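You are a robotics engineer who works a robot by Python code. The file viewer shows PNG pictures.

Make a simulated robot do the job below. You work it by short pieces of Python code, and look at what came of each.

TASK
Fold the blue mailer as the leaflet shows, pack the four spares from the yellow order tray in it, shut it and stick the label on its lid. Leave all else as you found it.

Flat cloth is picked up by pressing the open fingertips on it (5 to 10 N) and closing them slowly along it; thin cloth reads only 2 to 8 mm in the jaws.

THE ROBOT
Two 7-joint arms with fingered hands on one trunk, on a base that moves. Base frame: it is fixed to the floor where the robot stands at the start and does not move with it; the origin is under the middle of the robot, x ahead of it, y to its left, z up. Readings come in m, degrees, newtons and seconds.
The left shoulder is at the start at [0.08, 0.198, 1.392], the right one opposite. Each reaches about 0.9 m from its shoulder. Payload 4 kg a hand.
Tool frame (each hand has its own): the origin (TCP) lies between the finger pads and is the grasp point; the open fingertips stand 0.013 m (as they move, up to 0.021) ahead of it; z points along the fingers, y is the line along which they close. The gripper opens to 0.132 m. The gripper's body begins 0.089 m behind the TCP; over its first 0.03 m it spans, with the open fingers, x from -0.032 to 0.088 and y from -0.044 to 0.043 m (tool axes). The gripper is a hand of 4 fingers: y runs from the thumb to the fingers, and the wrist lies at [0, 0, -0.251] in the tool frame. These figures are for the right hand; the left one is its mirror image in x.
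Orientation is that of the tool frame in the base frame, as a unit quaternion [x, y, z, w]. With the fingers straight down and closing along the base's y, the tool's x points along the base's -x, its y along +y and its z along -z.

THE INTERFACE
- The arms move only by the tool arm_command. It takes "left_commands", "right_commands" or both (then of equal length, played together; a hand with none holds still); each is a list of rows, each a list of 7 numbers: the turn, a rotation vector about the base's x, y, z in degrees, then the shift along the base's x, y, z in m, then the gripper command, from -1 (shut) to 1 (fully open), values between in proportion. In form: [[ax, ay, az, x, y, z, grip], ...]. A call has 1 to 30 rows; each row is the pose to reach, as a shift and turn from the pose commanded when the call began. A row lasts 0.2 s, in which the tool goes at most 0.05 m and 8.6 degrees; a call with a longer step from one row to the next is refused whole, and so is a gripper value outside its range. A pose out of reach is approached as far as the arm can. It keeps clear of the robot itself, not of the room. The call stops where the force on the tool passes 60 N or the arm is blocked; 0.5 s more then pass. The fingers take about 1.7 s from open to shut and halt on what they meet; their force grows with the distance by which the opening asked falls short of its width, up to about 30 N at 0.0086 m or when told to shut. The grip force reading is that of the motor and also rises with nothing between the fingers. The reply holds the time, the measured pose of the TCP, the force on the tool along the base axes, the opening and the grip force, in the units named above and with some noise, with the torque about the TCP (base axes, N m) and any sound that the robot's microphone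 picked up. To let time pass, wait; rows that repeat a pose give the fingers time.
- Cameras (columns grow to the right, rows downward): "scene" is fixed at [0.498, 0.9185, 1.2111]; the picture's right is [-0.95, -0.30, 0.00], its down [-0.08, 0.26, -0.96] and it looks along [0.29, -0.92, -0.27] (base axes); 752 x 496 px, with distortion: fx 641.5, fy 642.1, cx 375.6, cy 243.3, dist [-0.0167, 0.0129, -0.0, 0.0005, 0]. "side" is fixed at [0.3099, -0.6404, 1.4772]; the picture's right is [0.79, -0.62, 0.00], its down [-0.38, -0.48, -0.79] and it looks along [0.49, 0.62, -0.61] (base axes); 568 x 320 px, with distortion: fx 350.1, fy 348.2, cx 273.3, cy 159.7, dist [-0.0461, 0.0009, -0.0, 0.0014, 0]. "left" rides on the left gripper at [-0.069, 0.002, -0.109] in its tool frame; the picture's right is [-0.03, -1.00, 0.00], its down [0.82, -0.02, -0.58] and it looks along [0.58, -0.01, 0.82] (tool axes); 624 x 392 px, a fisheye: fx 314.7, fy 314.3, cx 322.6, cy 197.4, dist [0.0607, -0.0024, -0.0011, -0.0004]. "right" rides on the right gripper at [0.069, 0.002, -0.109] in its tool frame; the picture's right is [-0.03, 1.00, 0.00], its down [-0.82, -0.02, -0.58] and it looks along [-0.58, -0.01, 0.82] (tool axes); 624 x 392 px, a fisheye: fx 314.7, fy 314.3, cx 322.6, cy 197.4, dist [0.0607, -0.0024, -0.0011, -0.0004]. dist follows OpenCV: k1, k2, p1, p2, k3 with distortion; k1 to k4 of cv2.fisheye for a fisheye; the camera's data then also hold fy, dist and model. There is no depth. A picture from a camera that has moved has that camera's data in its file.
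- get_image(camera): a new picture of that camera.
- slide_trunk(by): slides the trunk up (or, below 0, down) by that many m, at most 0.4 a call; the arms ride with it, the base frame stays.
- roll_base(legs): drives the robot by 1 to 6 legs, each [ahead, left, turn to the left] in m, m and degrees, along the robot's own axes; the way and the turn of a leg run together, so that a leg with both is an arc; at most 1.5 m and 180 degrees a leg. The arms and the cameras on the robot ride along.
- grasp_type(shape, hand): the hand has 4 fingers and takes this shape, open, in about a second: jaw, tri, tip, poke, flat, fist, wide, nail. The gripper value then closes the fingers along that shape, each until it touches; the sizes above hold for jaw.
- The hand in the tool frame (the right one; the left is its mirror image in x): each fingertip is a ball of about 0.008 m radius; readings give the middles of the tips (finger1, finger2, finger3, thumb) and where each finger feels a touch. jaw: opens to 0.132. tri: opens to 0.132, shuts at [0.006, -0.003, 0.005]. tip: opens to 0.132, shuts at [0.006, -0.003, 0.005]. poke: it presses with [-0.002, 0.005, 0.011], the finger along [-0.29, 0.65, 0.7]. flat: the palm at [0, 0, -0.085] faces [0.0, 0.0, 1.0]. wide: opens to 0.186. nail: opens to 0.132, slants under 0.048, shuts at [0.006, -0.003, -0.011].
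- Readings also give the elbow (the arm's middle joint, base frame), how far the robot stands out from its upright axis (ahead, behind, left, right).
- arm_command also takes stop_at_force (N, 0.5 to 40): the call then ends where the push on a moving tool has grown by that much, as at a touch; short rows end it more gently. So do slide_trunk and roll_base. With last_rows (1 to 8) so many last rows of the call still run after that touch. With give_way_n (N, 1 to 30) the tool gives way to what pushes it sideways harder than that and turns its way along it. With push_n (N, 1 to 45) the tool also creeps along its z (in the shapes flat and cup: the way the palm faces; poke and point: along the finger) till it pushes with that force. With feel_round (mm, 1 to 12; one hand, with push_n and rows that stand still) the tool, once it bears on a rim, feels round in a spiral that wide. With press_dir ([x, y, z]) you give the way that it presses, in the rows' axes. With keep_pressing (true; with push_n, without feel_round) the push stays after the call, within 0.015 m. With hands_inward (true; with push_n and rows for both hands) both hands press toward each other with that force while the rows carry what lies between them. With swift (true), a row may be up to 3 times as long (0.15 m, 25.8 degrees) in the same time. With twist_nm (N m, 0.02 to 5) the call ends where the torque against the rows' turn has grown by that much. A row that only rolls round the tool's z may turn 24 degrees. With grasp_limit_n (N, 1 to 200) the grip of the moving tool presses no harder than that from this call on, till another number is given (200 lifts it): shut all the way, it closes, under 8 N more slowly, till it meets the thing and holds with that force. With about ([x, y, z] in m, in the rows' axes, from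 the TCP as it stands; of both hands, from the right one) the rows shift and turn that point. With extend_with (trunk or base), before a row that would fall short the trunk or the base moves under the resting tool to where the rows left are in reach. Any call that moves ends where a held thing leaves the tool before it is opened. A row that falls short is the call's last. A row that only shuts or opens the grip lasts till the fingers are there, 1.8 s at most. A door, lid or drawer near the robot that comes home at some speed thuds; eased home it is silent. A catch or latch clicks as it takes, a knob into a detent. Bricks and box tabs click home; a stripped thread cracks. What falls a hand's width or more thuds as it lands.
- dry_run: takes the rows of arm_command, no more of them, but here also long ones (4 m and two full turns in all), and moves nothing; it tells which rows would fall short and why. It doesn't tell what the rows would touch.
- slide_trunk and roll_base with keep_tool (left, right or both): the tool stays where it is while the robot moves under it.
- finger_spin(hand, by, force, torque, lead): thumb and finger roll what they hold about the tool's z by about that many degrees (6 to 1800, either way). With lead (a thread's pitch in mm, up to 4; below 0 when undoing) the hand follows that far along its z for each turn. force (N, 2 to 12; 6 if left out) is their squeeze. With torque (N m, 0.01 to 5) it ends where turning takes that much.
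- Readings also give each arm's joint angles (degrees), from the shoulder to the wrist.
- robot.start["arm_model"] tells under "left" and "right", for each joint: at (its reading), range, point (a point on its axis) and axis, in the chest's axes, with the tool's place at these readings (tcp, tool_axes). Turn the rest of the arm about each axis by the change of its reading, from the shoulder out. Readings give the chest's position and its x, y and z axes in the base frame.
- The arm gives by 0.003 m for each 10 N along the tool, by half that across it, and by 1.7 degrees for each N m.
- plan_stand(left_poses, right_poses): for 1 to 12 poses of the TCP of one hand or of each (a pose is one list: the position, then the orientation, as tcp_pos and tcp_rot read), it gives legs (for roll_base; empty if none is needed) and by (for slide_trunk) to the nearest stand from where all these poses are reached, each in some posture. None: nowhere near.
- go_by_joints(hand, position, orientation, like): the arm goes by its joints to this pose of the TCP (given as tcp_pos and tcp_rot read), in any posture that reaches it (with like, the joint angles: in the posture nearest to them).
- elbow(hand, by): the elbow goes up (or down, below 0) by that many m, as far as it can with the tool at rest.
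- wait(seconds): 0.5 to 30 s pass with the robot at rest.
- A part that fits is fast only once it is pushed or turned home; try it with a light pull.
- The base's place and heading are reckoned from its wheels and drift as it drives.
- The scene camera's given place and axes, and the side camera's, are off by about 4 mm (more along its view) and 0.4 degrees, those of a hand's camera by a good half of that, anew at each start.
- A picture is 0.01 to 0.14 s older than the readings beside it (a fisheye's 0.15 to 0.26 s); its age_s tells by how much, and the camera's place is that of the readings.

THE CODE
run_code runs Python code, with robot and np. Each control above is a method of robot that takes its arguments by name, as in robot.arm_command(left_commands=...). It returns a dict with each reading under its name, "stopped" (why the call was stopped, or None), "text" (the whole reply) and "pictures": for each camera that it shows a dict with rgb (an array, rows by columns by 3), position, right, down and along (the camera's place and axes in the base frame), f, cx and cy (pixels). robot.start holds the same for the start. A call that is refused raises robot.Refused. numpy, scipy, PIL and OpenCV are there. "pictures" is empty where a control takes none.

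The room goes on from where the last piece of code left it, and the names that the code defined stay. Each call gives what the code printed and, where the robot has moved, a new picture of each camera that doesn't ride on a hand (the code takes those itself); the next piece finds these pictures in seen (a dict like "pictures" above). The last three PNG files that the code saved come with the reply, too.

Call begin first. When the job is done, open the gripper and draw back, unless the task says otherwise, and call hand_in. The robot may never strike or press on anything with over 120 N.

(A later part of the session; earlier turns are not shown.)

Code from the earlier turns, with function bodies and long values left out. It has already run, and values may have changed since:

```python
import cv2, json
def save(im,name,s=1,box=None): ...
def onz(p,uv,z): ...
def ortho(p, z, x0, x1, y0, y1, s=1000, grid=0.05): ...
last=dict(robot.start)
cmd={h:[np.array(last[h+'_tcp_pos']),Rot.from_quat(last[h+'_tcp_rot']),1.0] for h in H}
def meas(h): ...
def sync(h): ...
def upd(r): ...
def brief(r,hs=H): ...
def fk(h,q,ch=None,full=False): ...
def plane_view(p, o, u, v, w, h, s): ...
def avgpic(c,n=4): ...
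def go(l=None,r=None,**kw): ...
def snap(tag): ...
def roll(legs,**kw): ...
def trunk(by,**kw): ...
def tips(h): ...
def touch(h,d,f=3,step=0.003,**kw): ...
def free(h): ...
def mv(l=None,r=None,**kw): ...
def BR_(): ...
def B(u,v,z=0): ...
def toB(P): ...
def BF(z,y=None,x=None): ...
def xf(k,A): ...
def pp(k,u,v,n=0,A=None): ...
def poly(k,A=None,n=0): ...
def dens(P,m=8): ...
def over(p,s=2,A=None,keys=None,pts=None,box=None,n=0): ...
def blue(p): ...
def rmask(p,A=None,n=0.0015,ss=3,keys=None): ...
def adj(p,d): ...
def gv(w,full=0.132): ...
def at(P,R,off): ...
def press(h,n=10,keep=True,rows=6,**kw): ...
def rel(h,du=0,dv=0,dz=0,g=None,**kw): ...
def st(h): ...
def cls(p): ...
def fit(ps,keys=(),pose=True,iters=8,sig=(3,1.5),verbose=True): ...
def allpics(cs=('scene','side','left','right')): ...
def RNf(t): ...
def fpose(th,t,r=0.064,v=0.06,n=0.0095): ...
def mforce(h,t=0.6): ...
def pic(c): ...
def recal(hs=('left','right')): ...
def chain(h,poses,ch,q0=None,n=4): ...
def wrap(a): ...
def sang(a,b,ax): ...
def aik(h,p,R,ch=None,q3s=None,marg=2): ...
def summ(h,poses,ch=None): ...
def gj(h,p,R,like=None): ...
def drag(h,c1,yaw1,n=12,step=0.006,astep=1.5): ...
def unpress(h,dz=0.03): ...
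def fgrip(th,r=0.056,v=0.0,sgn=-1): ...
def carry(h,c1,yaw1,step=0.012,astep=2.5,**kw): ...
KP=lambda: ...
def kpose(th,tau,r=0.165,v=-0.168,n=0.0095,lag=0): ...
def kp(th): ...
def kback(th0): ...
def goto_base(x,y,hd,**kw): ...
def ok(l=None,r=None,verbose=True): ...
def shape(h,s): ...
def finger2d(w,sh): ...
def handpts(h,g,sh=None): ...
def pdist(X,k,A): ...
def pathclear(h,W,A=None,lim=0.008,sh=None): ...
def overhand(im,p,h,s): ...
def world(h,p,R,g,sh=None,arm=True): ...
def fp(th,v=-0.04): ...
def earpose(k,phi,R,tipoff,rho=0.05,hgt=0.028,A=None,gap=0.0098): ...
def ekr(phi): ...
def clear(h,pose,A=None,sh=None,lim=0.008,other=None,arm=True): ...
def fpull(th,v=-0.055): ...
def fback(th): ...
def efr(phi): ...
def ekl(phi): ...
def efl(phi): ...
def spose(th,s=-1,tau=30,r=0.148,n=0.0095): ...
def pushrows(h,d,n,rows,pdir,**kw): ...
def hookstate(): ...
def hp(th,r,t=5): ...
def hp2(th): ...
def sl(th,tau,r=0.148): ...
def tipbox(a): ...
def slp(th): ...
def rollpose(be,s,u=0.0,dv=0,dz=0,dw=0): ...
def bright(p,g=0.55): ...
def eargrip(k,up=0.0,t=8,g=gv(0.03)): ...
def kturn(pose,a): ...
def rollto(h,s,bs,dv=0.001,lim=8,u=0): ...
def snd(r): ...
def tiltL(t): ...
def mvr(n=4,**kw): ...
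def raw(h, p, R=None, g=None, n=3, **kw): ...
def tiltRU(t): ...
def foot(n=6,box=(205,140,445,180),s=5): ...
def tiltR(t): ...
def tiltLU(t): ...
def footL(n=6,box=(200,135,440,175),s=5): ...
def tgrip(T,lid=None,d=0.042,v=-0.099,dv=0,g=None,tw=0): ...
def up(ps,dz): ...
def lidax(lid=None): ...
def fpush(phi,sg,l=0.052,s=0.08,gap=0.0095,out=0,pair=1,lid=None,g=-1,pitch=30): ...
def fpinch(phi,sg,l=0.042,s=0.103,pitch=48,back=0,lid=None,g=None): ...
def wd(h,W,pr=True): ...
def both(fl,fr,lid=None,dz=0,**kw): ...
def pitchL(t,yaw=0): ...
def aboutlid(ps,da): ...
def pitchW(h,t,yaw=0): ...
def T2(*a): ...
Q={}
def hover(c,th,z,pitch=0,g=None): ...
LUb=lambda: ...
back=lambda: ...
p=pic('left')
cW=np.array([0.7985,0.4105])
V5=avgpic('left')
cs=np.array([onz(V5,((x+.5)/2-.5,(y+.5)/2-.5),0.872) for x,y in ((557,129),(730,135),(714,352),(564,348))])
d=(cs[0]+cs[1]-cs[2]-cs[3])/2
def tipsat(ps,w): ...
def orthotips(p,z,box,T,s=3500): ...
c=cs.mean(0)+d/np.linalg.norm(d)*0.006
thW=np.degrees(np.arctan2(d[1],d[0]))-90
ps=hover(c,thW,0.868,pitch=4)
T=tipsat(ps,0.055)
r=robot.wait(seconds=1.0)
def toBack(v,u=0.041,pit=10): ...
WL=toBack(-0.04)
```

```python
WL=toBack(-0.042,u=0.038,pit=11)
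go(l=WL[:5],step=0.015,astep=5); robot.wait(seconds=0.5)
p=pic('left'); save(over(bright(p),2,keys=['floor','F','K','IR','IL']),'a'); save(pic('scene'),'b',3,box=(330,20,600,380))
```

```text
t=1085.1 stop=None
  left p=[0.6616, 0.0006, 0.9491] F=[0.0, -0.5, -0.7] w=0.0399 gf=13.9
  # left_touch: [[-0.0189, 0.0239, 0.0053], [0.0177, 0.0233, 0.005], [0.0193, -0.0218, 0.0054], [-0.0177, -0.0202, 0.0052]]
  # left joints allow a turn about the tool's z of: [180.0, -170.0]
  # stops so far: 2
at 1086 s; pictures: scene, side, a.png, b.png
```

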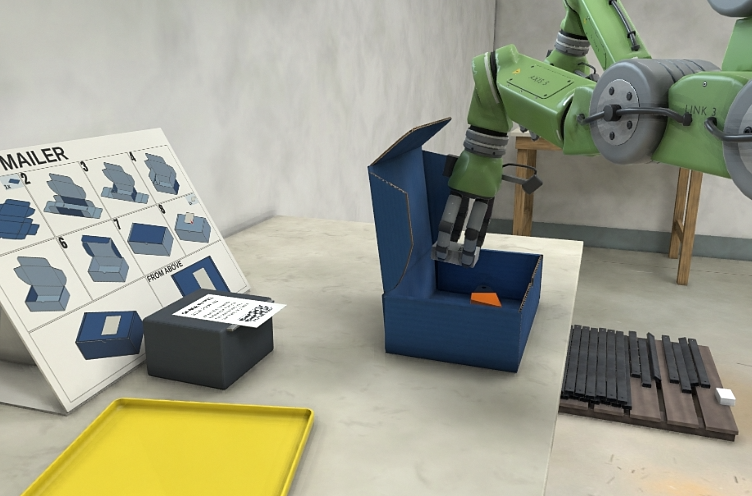

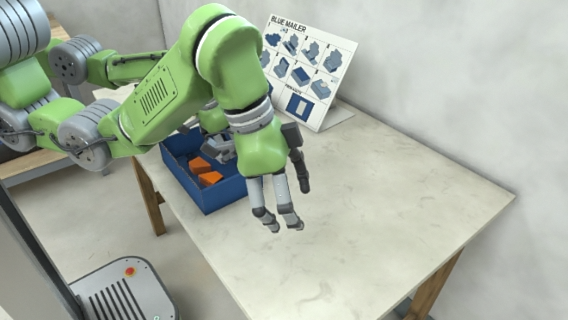

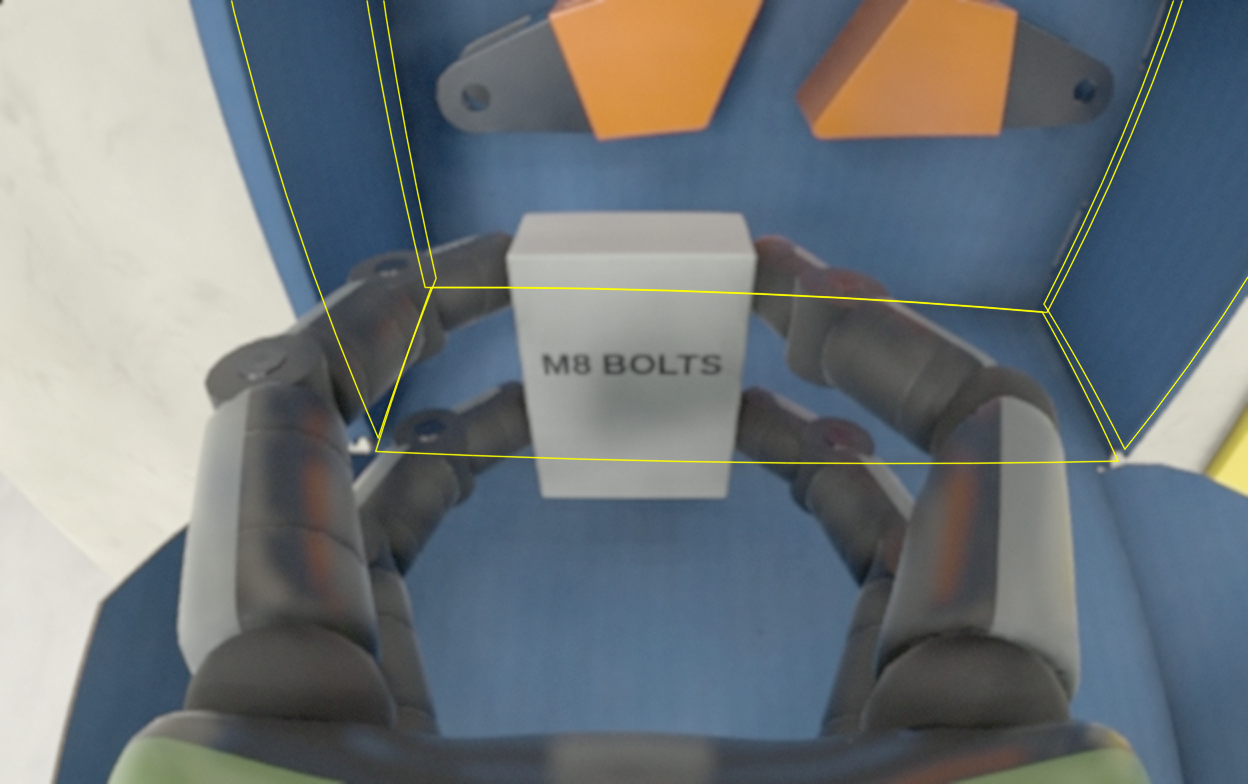

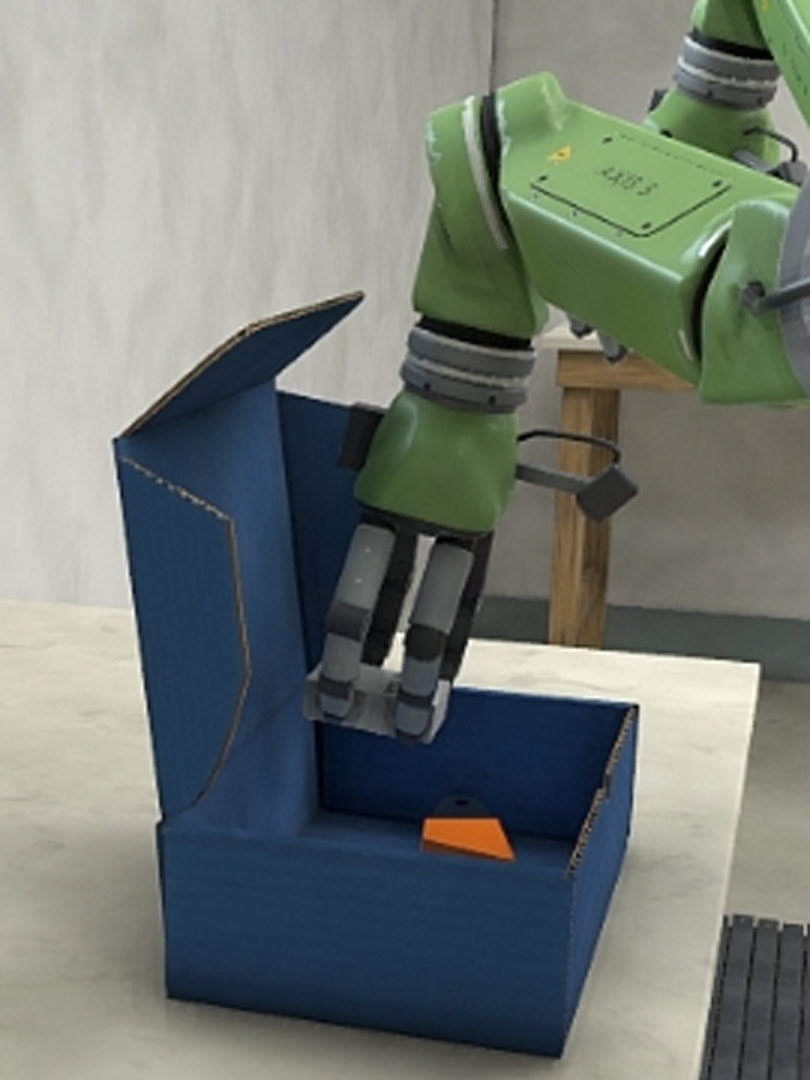

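```python
go(l=[(B(0.035,-0.044,0.06),pitchL(8),None),(B(0.037,-0.044,0.036),pitchL(6),None)],step=0.008,quiet=True)
r=touch('left',[0,0,-0.018],f=2,step=0.002); print(toB(meas('left')[0]))
r=mvr(l=(None,None,gv(0.056)),grasp_limit_n=200); r=robot.wait(seconds=0.6); upd(r); print(snd(r)); sync('left')
go(l=(B(0.035,-0.044,0.055),pitchL(8),None),step=0.006,quiet=True)
go(l=[(B(0.02,-0.04,0.10),pitchL(11),None),(B(-0.02,0.0,0.125),pitchL(11),None)],step=0.012,quiet=True); robot.wait(seconds=0.5)
p=pic('left'); save(over(bright(p),2,keys=['floor','F']),'a')
go(l=[(B(-0.03,0.15,0.125),pitchL(10),None),(np.array([0.65,0.31,0.99]),pitchW('left',10,-20),None),(np.array([0.78,0.52,1.02]),pitchW('left',4,-55),None)],step=0.02,astep=5,quiet=True)
r=trunk(-0.07)
cR=np.array([0.876,0.6205]); thR=27.5
go(l=hover(cR,thR,0.925,pitch=0,g=gv(0.06)),step=0.015,astep=5); robot.wait(seconds=0.5)
V6=avgpic('left'); save(over(V6,2,keys=[],pts=np.array([Q[k] for k in Q if k[0] in 'r'])),'b')
```

```text
t=1088.9 stop=stopped in row 3 (left hand): the force on the tool changed by as much as was asked; the commanded pose now lies on the row's line, as far along as the tool got
  left p=[0.6688, -0.0045, 0.8934] F=[-0.1, -0.1, 3.8] w=0.0407 gf=14.0
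  # left_touch: [[-0.0184, 0.0223, 0.0036], [0.0182, 0.0215, 0.0046], [0.0181, -0.0231, 0.005], [-0.018, -0.0212, 0.005]]
  # left joints allow a turn about the tool's z of: [170.0, -180.0]
  # stops so far: 2
  # stopped in row 3 (left hand): the force on the tool changed by as much as was asked; the commanded pose now lies on the row's line, as far along as the tool got
[ 0.0379 -0.0469  0.0434]
[]
t=1102.5 stop=None
  left p=[0.7803, 0.5192, 0.9499] F=[0.0, -0.5, 0.1] w=0.0557 gf=0.1
  right p=[0.5604, -0.3601, 1.0304] F=[0.2, 0.4, -0.1] w=0.0584 gf=0.0
  # stops so far: 2
[0.2277, 0.2478, 1.2631]
t=1105.7 stop=None
  left p=[0.8761, 0.6207, 0.9238] F=[0.3, -0.3, 0.1] w=0.0596 gf=0.1
  # left joints allow a turn about the tool's z of: [50.0, -300.0]
  # stops so far: 2
at 1106 s; pictures: scene, side, a.png, b.png
```

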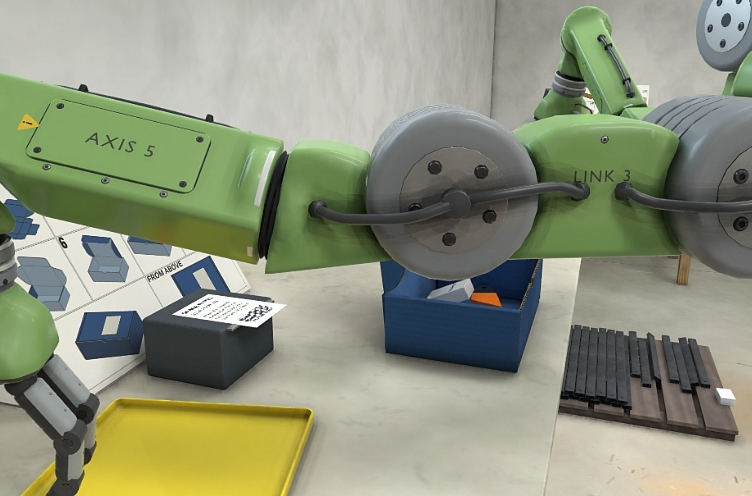

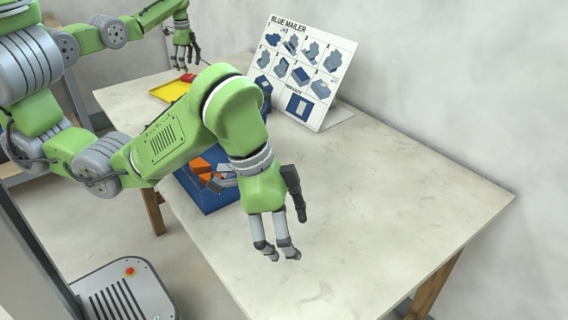

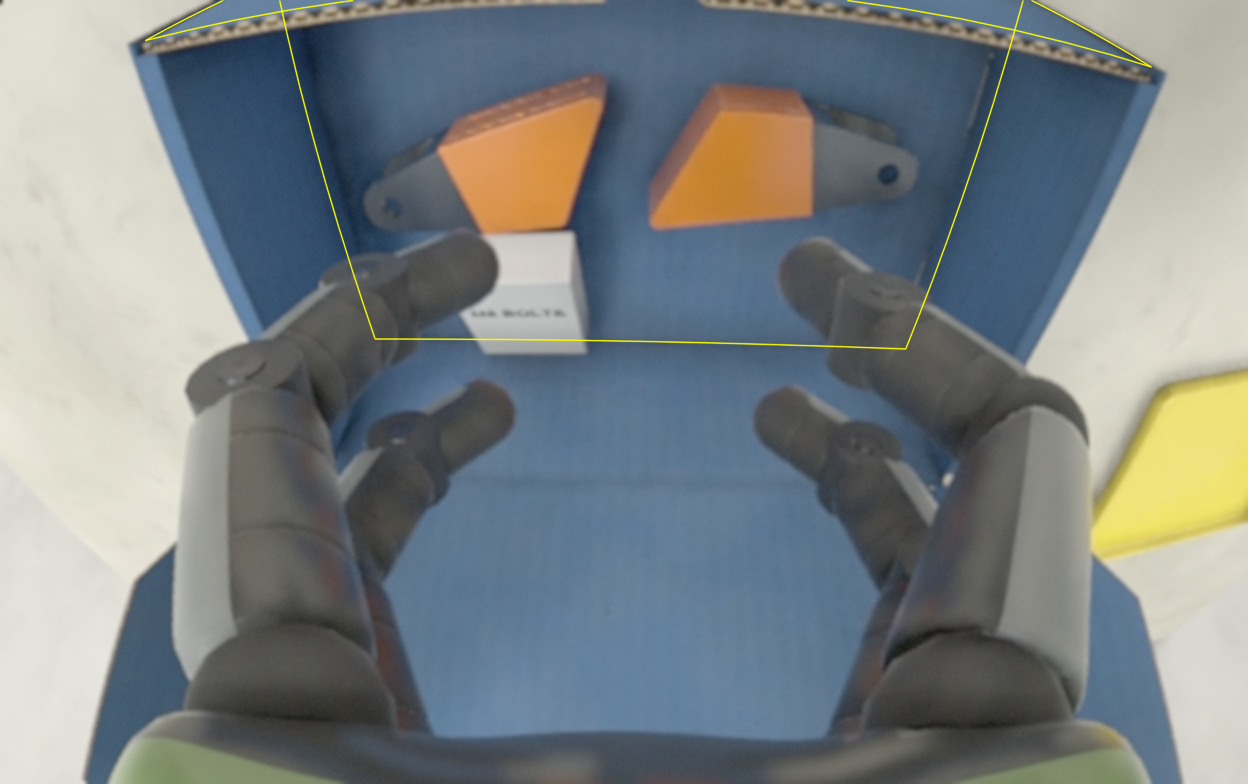

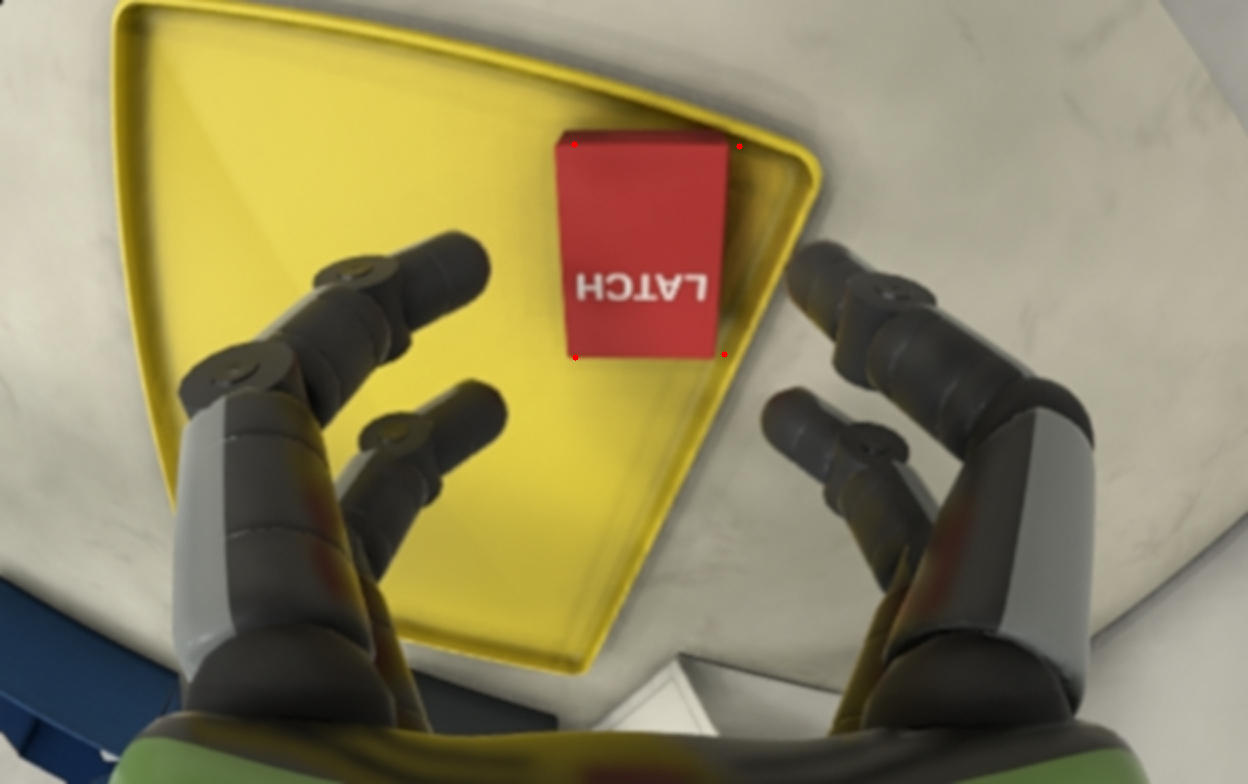

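```python
def px(p,xy,z): return onz(p,((xy[0]+.5)/2-.5,(xy[1]+.5)/2-.5),z)
for n,xy in dict(A_backR=(481,233),A_backL=(567,229),A_front=(605,98),A_tip=(364,205),B_back1=(652,228),B_back2=(812,215),B_front=(722,112),B_tip=(918,170)).items(): print(n,toB(px(p,xy,0.877)))
print('floor back corners',toB(px(p,(906,349),0.853)),'ridge',toB(px(p,(1160,72),0.931)),toB(px(p,(132,45),0.931)))
cs=np.array([px(V6,xy,0.872) for xy in ((555,146),(729,146),(714,359),(567,356))]); print(cs,cs.mean(0))
d=(cs[0]+cs[1]-cs[2]-cs[3])/2; thR=np.degrees(np.arctan2(d[1],d[0]))-90; print(thR)
cR=cs.mean(0)+d/np.linalg.norm(d)*0.010
T=tipsat(hover(cR,thR,0.870,pitch=0),0.050)
save(orthotips(V6,0.865,(0.80,0.96,0.54,0.70),T),'a')
```

```text
A_backR [ 0.0103 -0.0586  0.027 ]
A_backL [ 0.0088 -0.0274  0.027 ]
A_front [-0.0394 -0.0135  0.027 ]
A_tip [-0.0029 -0.1005  0.027 ]
B_back1 [0.0079 0.0024 0.027 ]
B_back2 [-0.0002  0.0582  0.027 ]
B_front [-0.036   0.0229  0.027 ]
B_tip [-0.0213  0.0926  0.027 ]
floor back corners [0.0825 0.1276 0.003 ] ridge [-0.0835  0.1256  0.081 ] [-0.0838 -0.1266  0.081 ]
[[0.8405 0.6353 0.872 ]
 [0.8794 0.6567 0.872 ]
 [0.9099 0.6001 0.872 ]
 [0.8705 0.5795 0.872 ]] [0.8751 0.6179 0.872 ]
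28.257302639098356
at 1106 s; pictures: a.png
```

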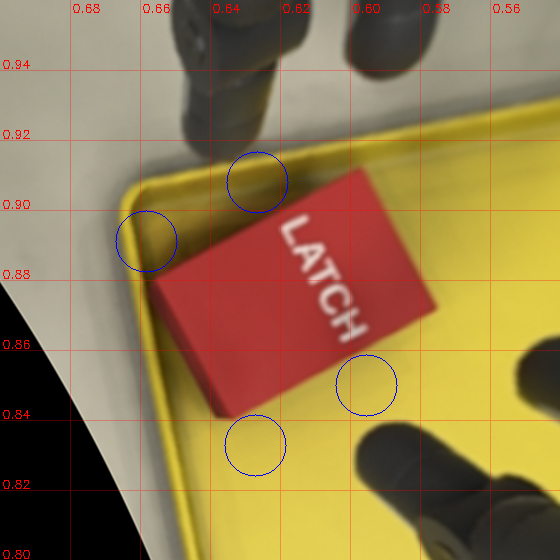

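```python
go(l=(cmd['left'][0]+[0,0,0.02],),step=0.01,quiet=True)
shape('left','tip'); print(last['left_fingertips'],last['left_grip_width'])
r=mvr(l=(None,None,gv(0.052))); r=robot.wait(seconds=1); upd(r); print(last['left_fingertips'],last['left_grip_width'])
save(pic('left'),'a',2)
```

```text
[[-0.0179, 0.0729, 0.0057], [0.0178, 0.0726, 0.0056], [0.0177, -0.0731, 0.0051], [-0.019, -0.0733, 0.0054]] 0.1257
[[-0.0183, 0.0334, 0.0041], [0.0173, 0.0347, 0.005], [0.0182, -0.0339, 0.005], [-0.0194, -0.0341, 0.0054]] 0.0527
at 1111 s; pictures: scene, side, a.png
```

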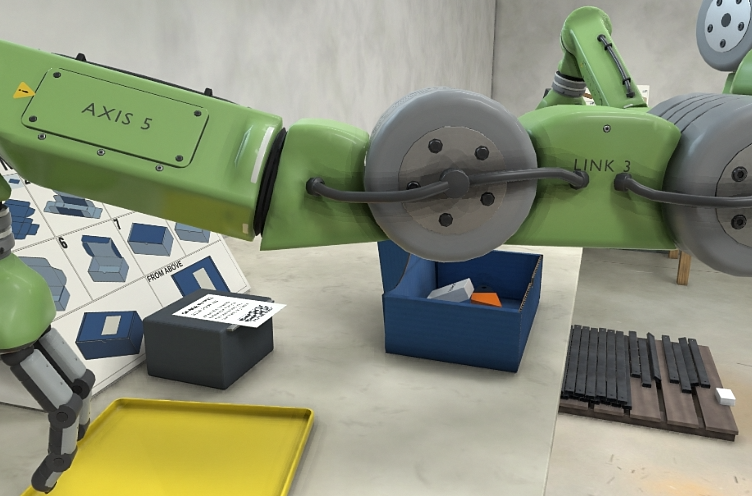

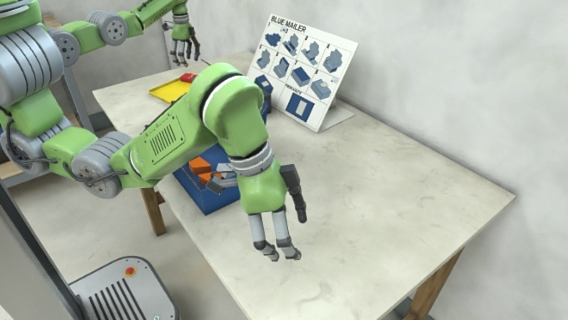

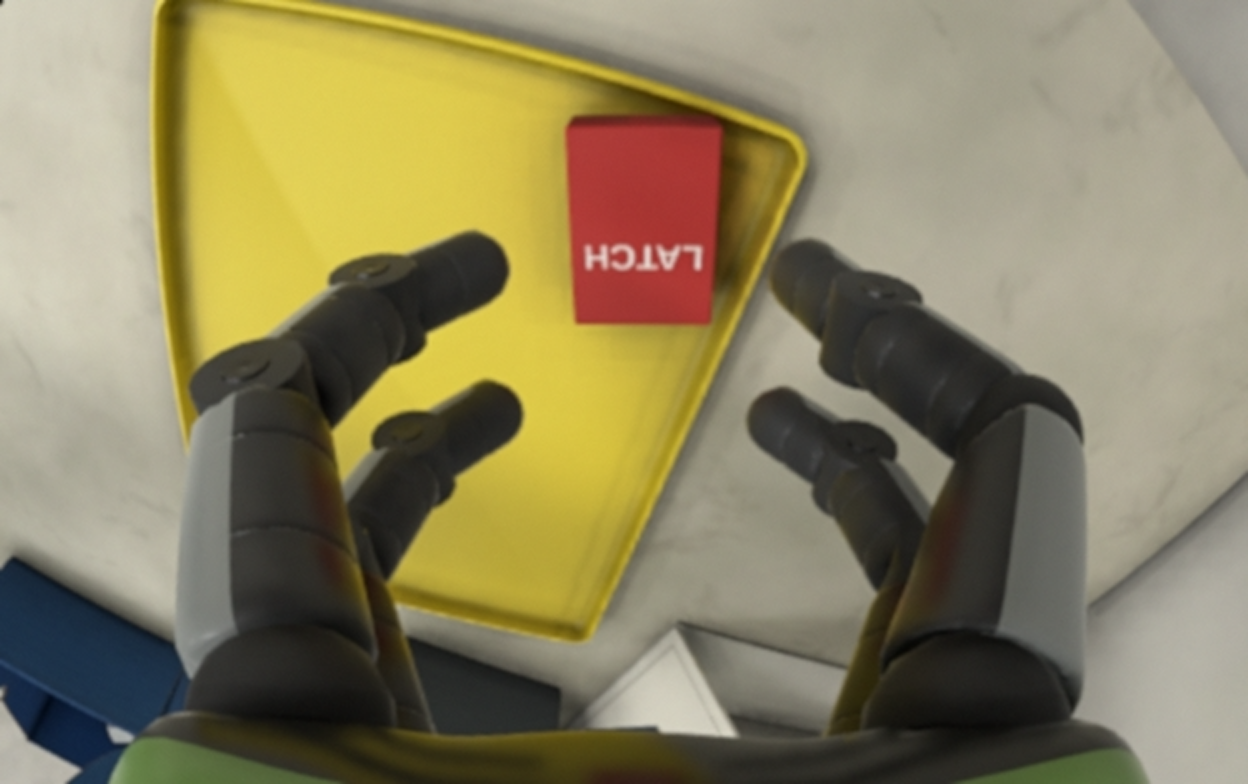

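```python
shape('left','jaw'); r=mvr(l=(None,None,gv(0.052))); robot.wait(seconds=0.8)
dd=d/np.linalg.norm(d); dd[2]=0; nn=np.array([dd[1],-dd[0],0])
Rr=pitchW('left',30,thR-90)
cl=cs.mean(0)+dd*0.015-nn*0.001; cl[2]=0.864
pR=cl-Rr.apply([-0.018,0,0.005]); print(pR,tipsat((pR,Rr),0.052))
go(l=(pR+[0,0,0.045],Rr,None),step=0.012,astep=5,quiet=True)
go(l=(pR+[0,0,0.02],Rr,None),step=0.008,quiet=True); robot.wait(seconds=0.5)
save(pic('left'),'a',2)
r=touch('left',[0,0,-0.02],f=2.5,step=0.002); print(meas('left')[0]-pR)
save(pic('left'),'b',2)
```

```text
[0.8733 0.6191 0.8773] [[0.897  0.6467 0.864 ]
 [0.8371 0.6145 0.864 ]
 [0.9118 0.6193 0.882 ]
 [0.8519 0.5871 0.882 ]]
t=1120.8 stop=None
  left p=[0.8719, 0.6171, 0.8789] F=[0.5, -0.4, 0.8] w=0.0521 gf=0.2
  # left_touch: [[-0.0242, 0.0346, 0.0137], -, -, -]
  # left joints allow a turn about the tool's z of: [40.0, -320.0]
  # stops so far: 2
[-0.0014 -0.002   0.0016]
at 1121 s; pictures: scene, side, a.png, b.png
```

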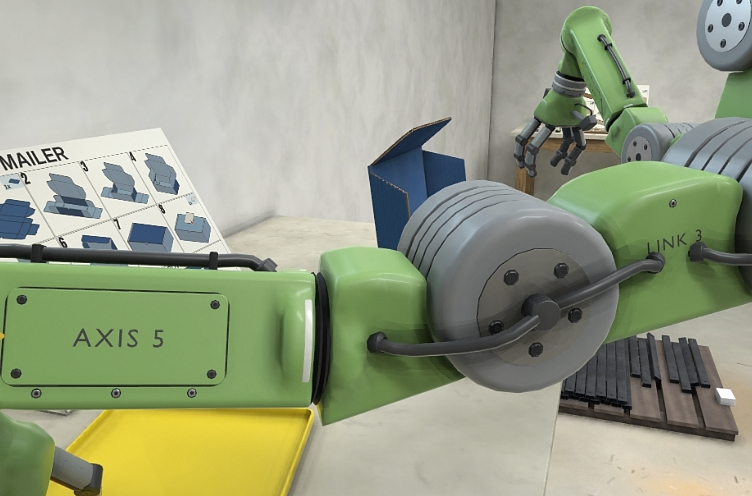

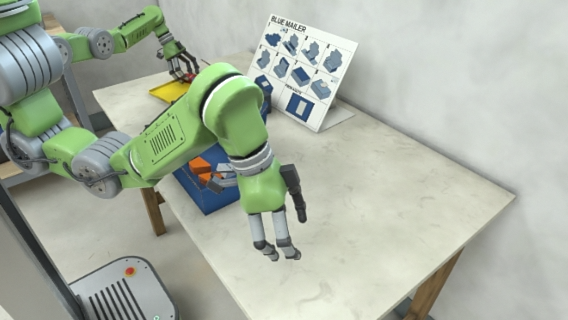

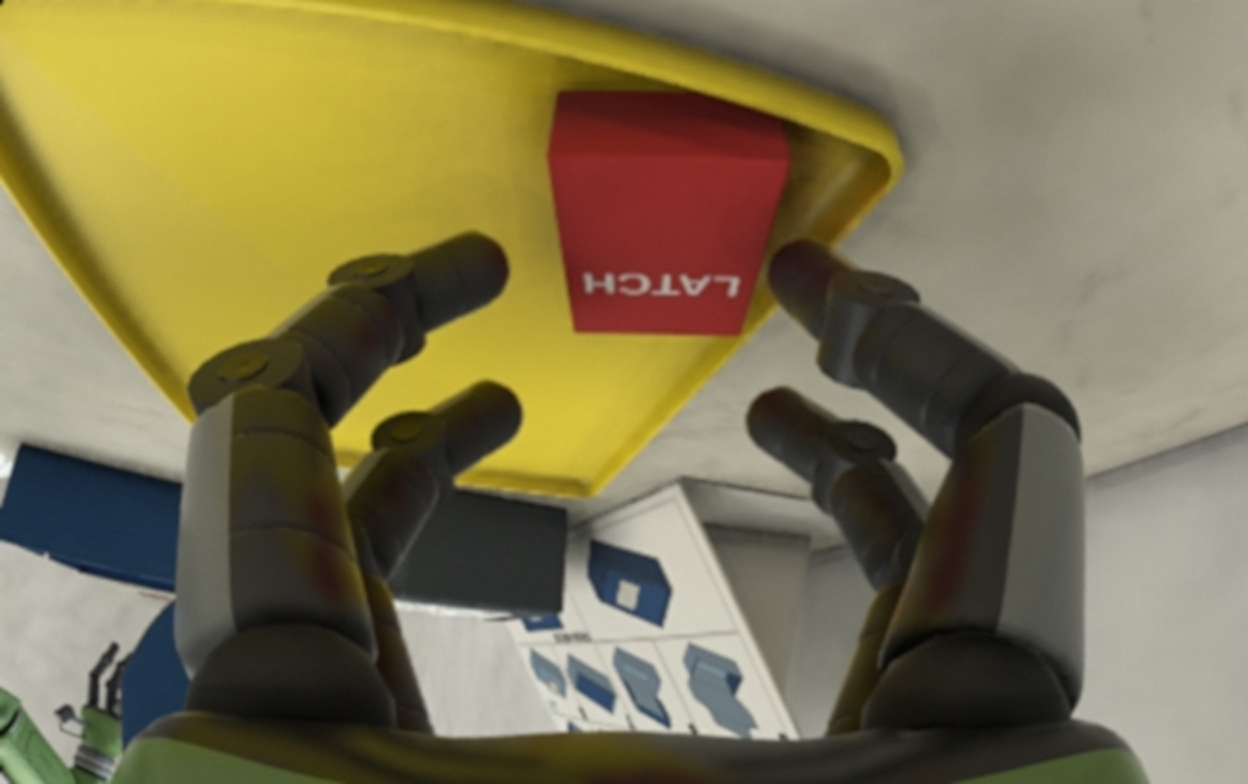

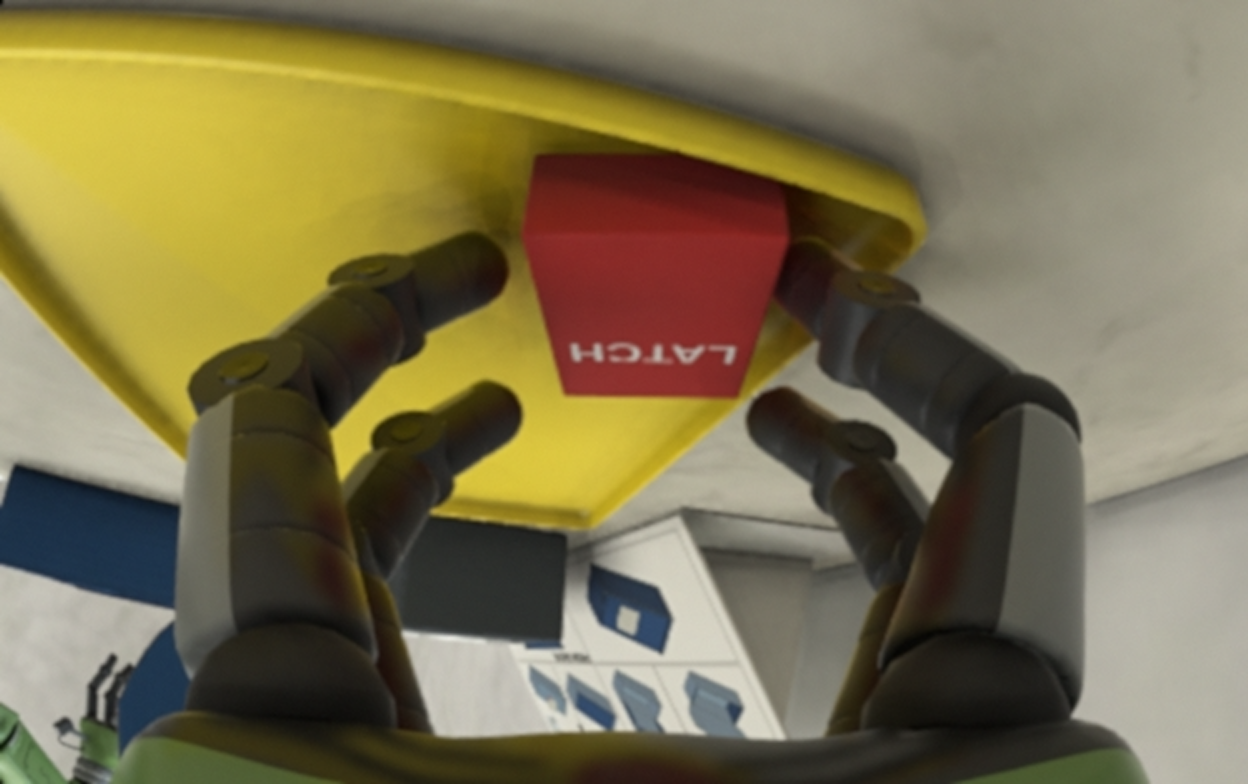

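```python
r=raw('left',cmd['left'][0]+[0,0,0.0015],n=2)
r=mvr(l=(None,None,gv(0.034)),grasp_limit_n=8); r=robot.wait(seconds=1.0); upd(r); brief(r,['left'])
r=mvr(l=[(cmd['left'][0]+[-0.003,-0.004,0.004],),(cmd['left'][0]+[-0.04,-0.05,0.004],)],step=0.005); brief(r,['left'])
r=touch('left',[0,0,-0.006],f=2,step=0.0015,quiet=True)
r=mvr(l=(None,None,gv(0.06)),grasp_limit_n=200); r=robot.wait(seconds=0.6); upd(r); print(snd(r)); sync('left')
go(l=(cmd['left'][0]+[0,0,0.045],),step=0.008,quiet=True)
c0=cs.mean(0)+[-0.04,-0.05,0]
go(l=hover(c0,thR,0.925),step=0.012,astep=5,quiet=True); robot.wait(seconds=0.5)
V7=avgpic('left'); save(V7,'a',2)
```

```text
t=1123.5 stop=None
  left p=[0.8731, 0.6162, 0.8785] F=[0.5, -0.3, -0.3] w=0.0346 gf=6.9
  # left_mean force: [0.0, 0.08, 0.15]
  # left_touch: [[-0.0187, 0.023, 0.0046], -, -, [-0.0173, -0.0219, 0.006]]
  # right_mean force: [-0.09, 0.17, 0.0]
  # stops so far: 2
t=1126.8 stop=None
  left p=[0.8329, 0.5671, 0.8837] F=[0.5, -1.1, -0.8] w=0.0364 gf=7.6
  # left_touch: [[-0.0186, 0.0228, 0.0048], -, -, [-0.0184, -0.0217, 0.0066]]
  # left joints allow a turn about the tool's z of: [50.0, -310.0]
  # stops so far: 2
t=1128.4 stop=stopped in row 4 (left hand): the force on the tool changed by as much as was asked; the commanded pose now lies on the row's line, as far along as the tool got
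  left p=[0.8335, 0.5675, 0.8791] F=[-0.4, 0.7, -0.2] w=0.0357 gf=4.8
  # left_touch: [[-0.0195, 0.0229, 0.0051], -, -, [-0.0175, -0.0227, 0.0058]]
  # left joints allow a turn about the tool's z of: [50.0, -310.0]
  # stops so far: 2
  # stopped in row 4 (left hand): the force on the tool changed by as much as was asked; the commanded pose now lies on the row's line, as far along as the tool got
[]
at 1134 s; pictures: scene, side, a.png
```

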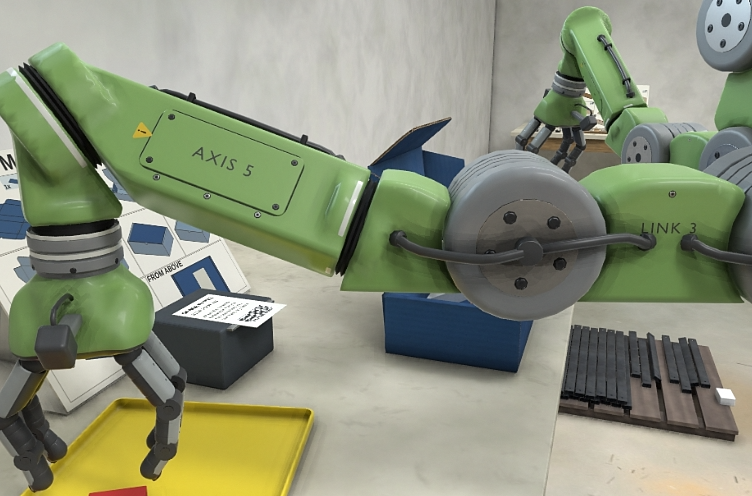

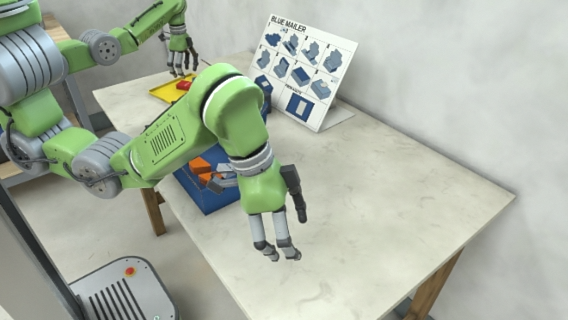

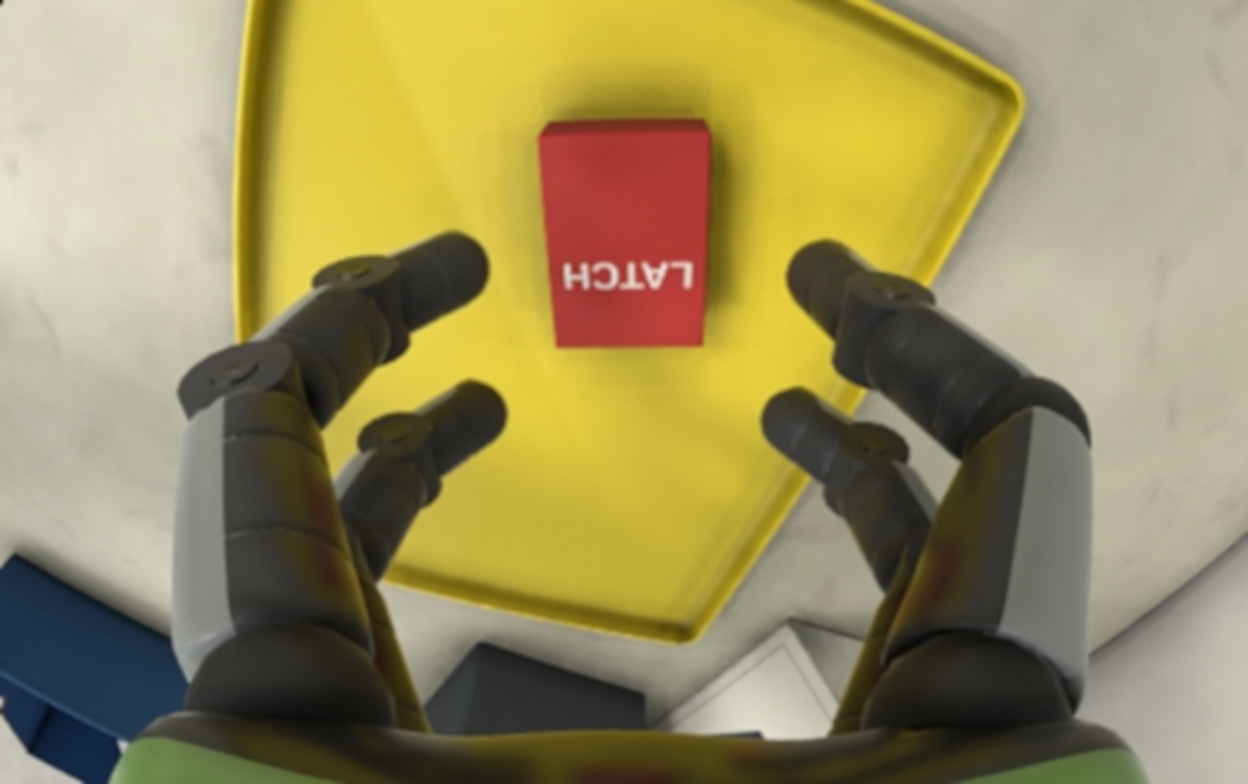

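```python
cs=np.array([px(V7,xy,0.872) for xy in ((538,138),(712,136),(703,346),(556,348))]); c=cs.mean(0)
d=(cs[0]+cs[1]-cs[2]-cs[3])/2; thR=np.degrees(np.arctan2(d[1],d[0]))-90; print(c,thR)
c=c+d/np.linalg.norm(d)*0.001
go(l=hover(c,thR,0.888,pitch=4,g=gv(0.056)),step=0.008,quiet=True)
r=touch('left',[0,0,-0.018],f=3,step=0.003,quiet=True); print(meas('left')[0])
r=mvr(l=(None,None,-1),grasp_limit_n=14); r=robot.wait(seconds=1.0); upd(r); brief(r,['left'])
r=mvr(l=(cmd['left'][0]+[0,0,0.035],),step=0.006)
if 0.035<last['left_grip_width']<0.048:
    r=trunk(0.08); cmd['left'][2]=-1
    WL=[(np.array([0.65,0.31,0.99]),pitchW('left',10,-20),None),(B(-0.025,0.16,0.125),pitchL(10),None),(B(-0.02,0.05,0.12),pitchL(10),None),(B(0.03,0.048,0.10),pitchL(10),None),(B(0.04,0.048,0.065),pitchL(9),None)]
    wd('left',WL); pathclear('left',WL,lim=0.01)
    go(l=WL,step=0.015,astep=5); robot.wait(seconds=0.5)
    p=avgpic('left'); save(over(bright(p),2,keys=['floor','K']),'a')
```

```text
[0.8298 0.566  0.872 ] 30.122805245560016
[0.8297 0.5669 0.87  ]
t=1139.2 stop=None
  left p=[0.8302, 0.5673, 0.8696] F=[-0.2, 0.0, 0.8] w=0.0390 gf=13.9
  # left_mean force: [-0.26, -0.34, 0.54]
  # left_touch: [[-0.0198, 0.0241, 0.0049], [0.0184, 0.0225, 0.0049], [0.019, -0.0217, 0.005], [-0.0179, -0.0207, 0.0051]]
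  # right_mean force: [-0.09, -0.18, 0.13]
  # stops so far: 2
t=1142.2 stop=None
  left p=[0.8306, 0.5684, 0.9837] F=[-0.6, 0.0, 0.3] w=0.0390 gf=13.4
  right p=[0.5605, -0.3604, 1.1094] F=[0.1, 0.3, -0.3] w=0.0584 gf=0.1
  # left_touch: [[-0.0192, 0.0238, 0.005], [0.0185, 0.0234, 0.0051], [0.0195, -0.0223, 0.0058], [-0.0179, -0.0213, 0.005]]
  # stops so far: 2
[0.2292, 0.2474, 1.3418]
left wrist horiz min 0.325 end 0.483, dist max 0.528, dz -0.18..-0.10
left path of 45 {'wrist/T': (9, 44)}
t=1152.7 stop=None
  left p=[0.6733, 0.0908, 0.9159] F=[0.2, 0.0, -1.3] w=0.0390 gf=14.1
  # left_touch: [[-0.0194, 0.0233, 0.0052], [0.018, 0.0216, 0.0053], [0.0189, -0.0217, 0.0046], [-0.0188, -0.0205, 0.0054]]
  # left joints allow a turn about the tool's z of: [170.0, -180.0]
  # stops so far: 2
at 1153 s; pictures: scene, side, a.png
```

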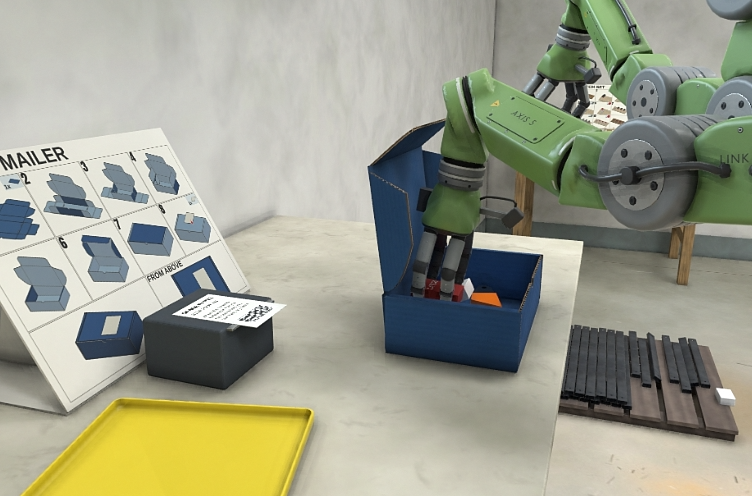

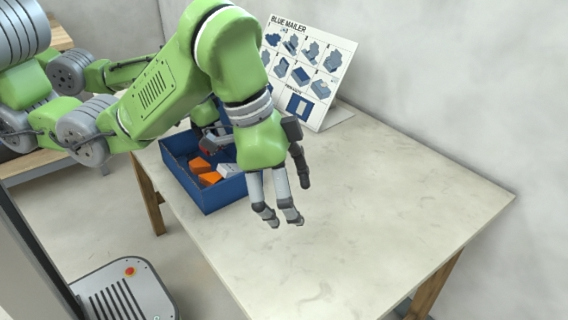

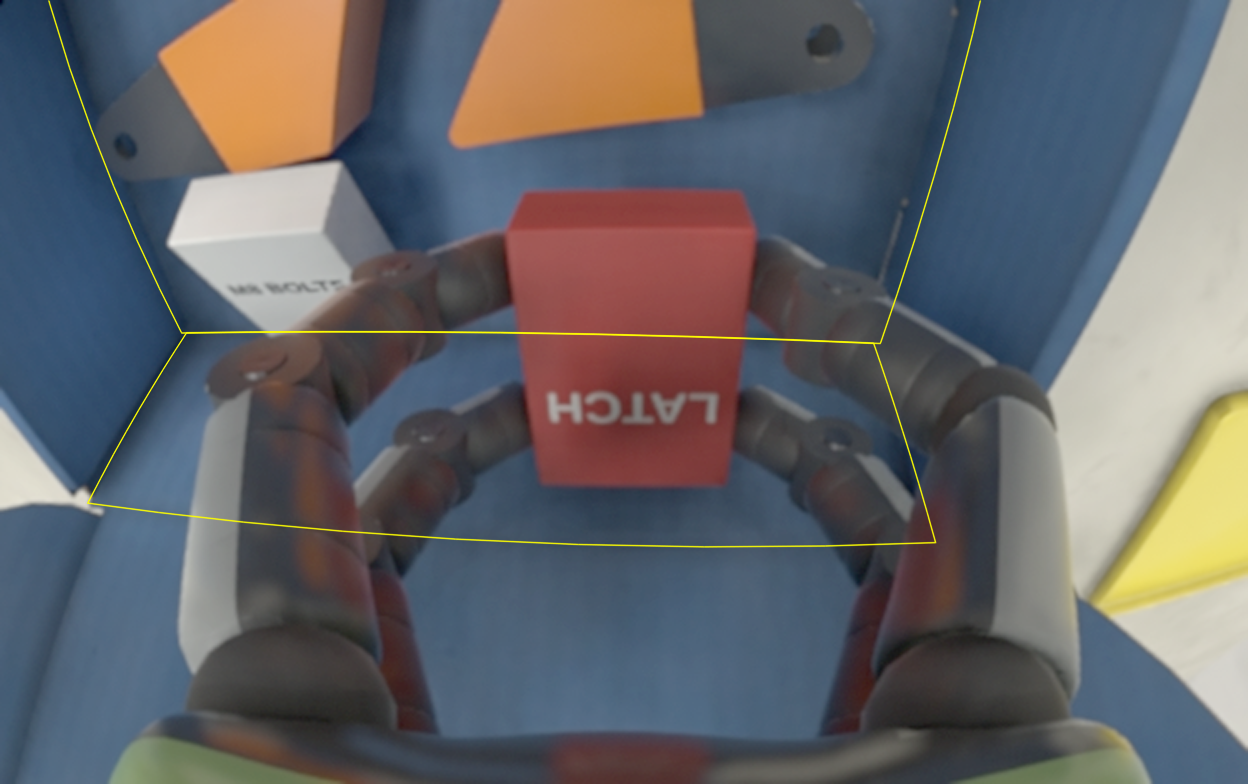

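```python
go(l=(B(0.043,0.048,0.052),pitchL(7),None),step=0.006,quiet=True)
r=touch('left',[0,0,-0.036],f=2,step=0.0025,quiet=True); z=toB(meas('left')[0]); print(z)
if z[2]<0.026:
    r=mvr(l=(None,None,gv(0.054)),grasp_limit_n=200); r=robot.wait(seconds=0.6); upd(r); print(snd(r)); sync('left')
    go(l=(B(0.041,0.048,0.055),pitchL(8),None),step=0.006,quiet=True)
    go(l=[(B(0.03,0.04,0.085),pitchL(10),None),(B(0.025,-0.044,0.085),pitchL(10),gv(0.06))],step=0.012,quiet=True); robot.wait(seconds=0.5)
V8=avgpic('left'); save(over(bright(V8),2,keys=['floor','K']),'a'); V9=avgpic('side'); save(V9,'b',8,box=(170,130,270,210))
```

```text
t=1157.7 stop=stopped in row 15 (left hand): the force on the tool changed by as much as was asked; the commanded pose now lies on the row's line, as far along as the tool got
  left p=[0.677, 0.089, 0.8698] F=[-0.3, 1.1, 0.0] w=0.0397 gf=14.4
  # left_touch: [[-0.0187, 0.0226, 0.0051], [0.0174, 0.022, 0.0051], [0.0186, -0.0223, 0.0049], [-0.0182, -0.0212, 0.0048]]
  # left joints allow a turn about the tool's z of: [170.0, -180.0]
  # stops so far: 2
  # stopped in row 15 (left hand): the force on the tool changed by as much as was asked; the commanded pose now lies on the row's line, as far along as the tool got
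[0.042  0.0469 0.0198]
[]
at 1164 s; pictures: scene, side, a.png, b.png
```

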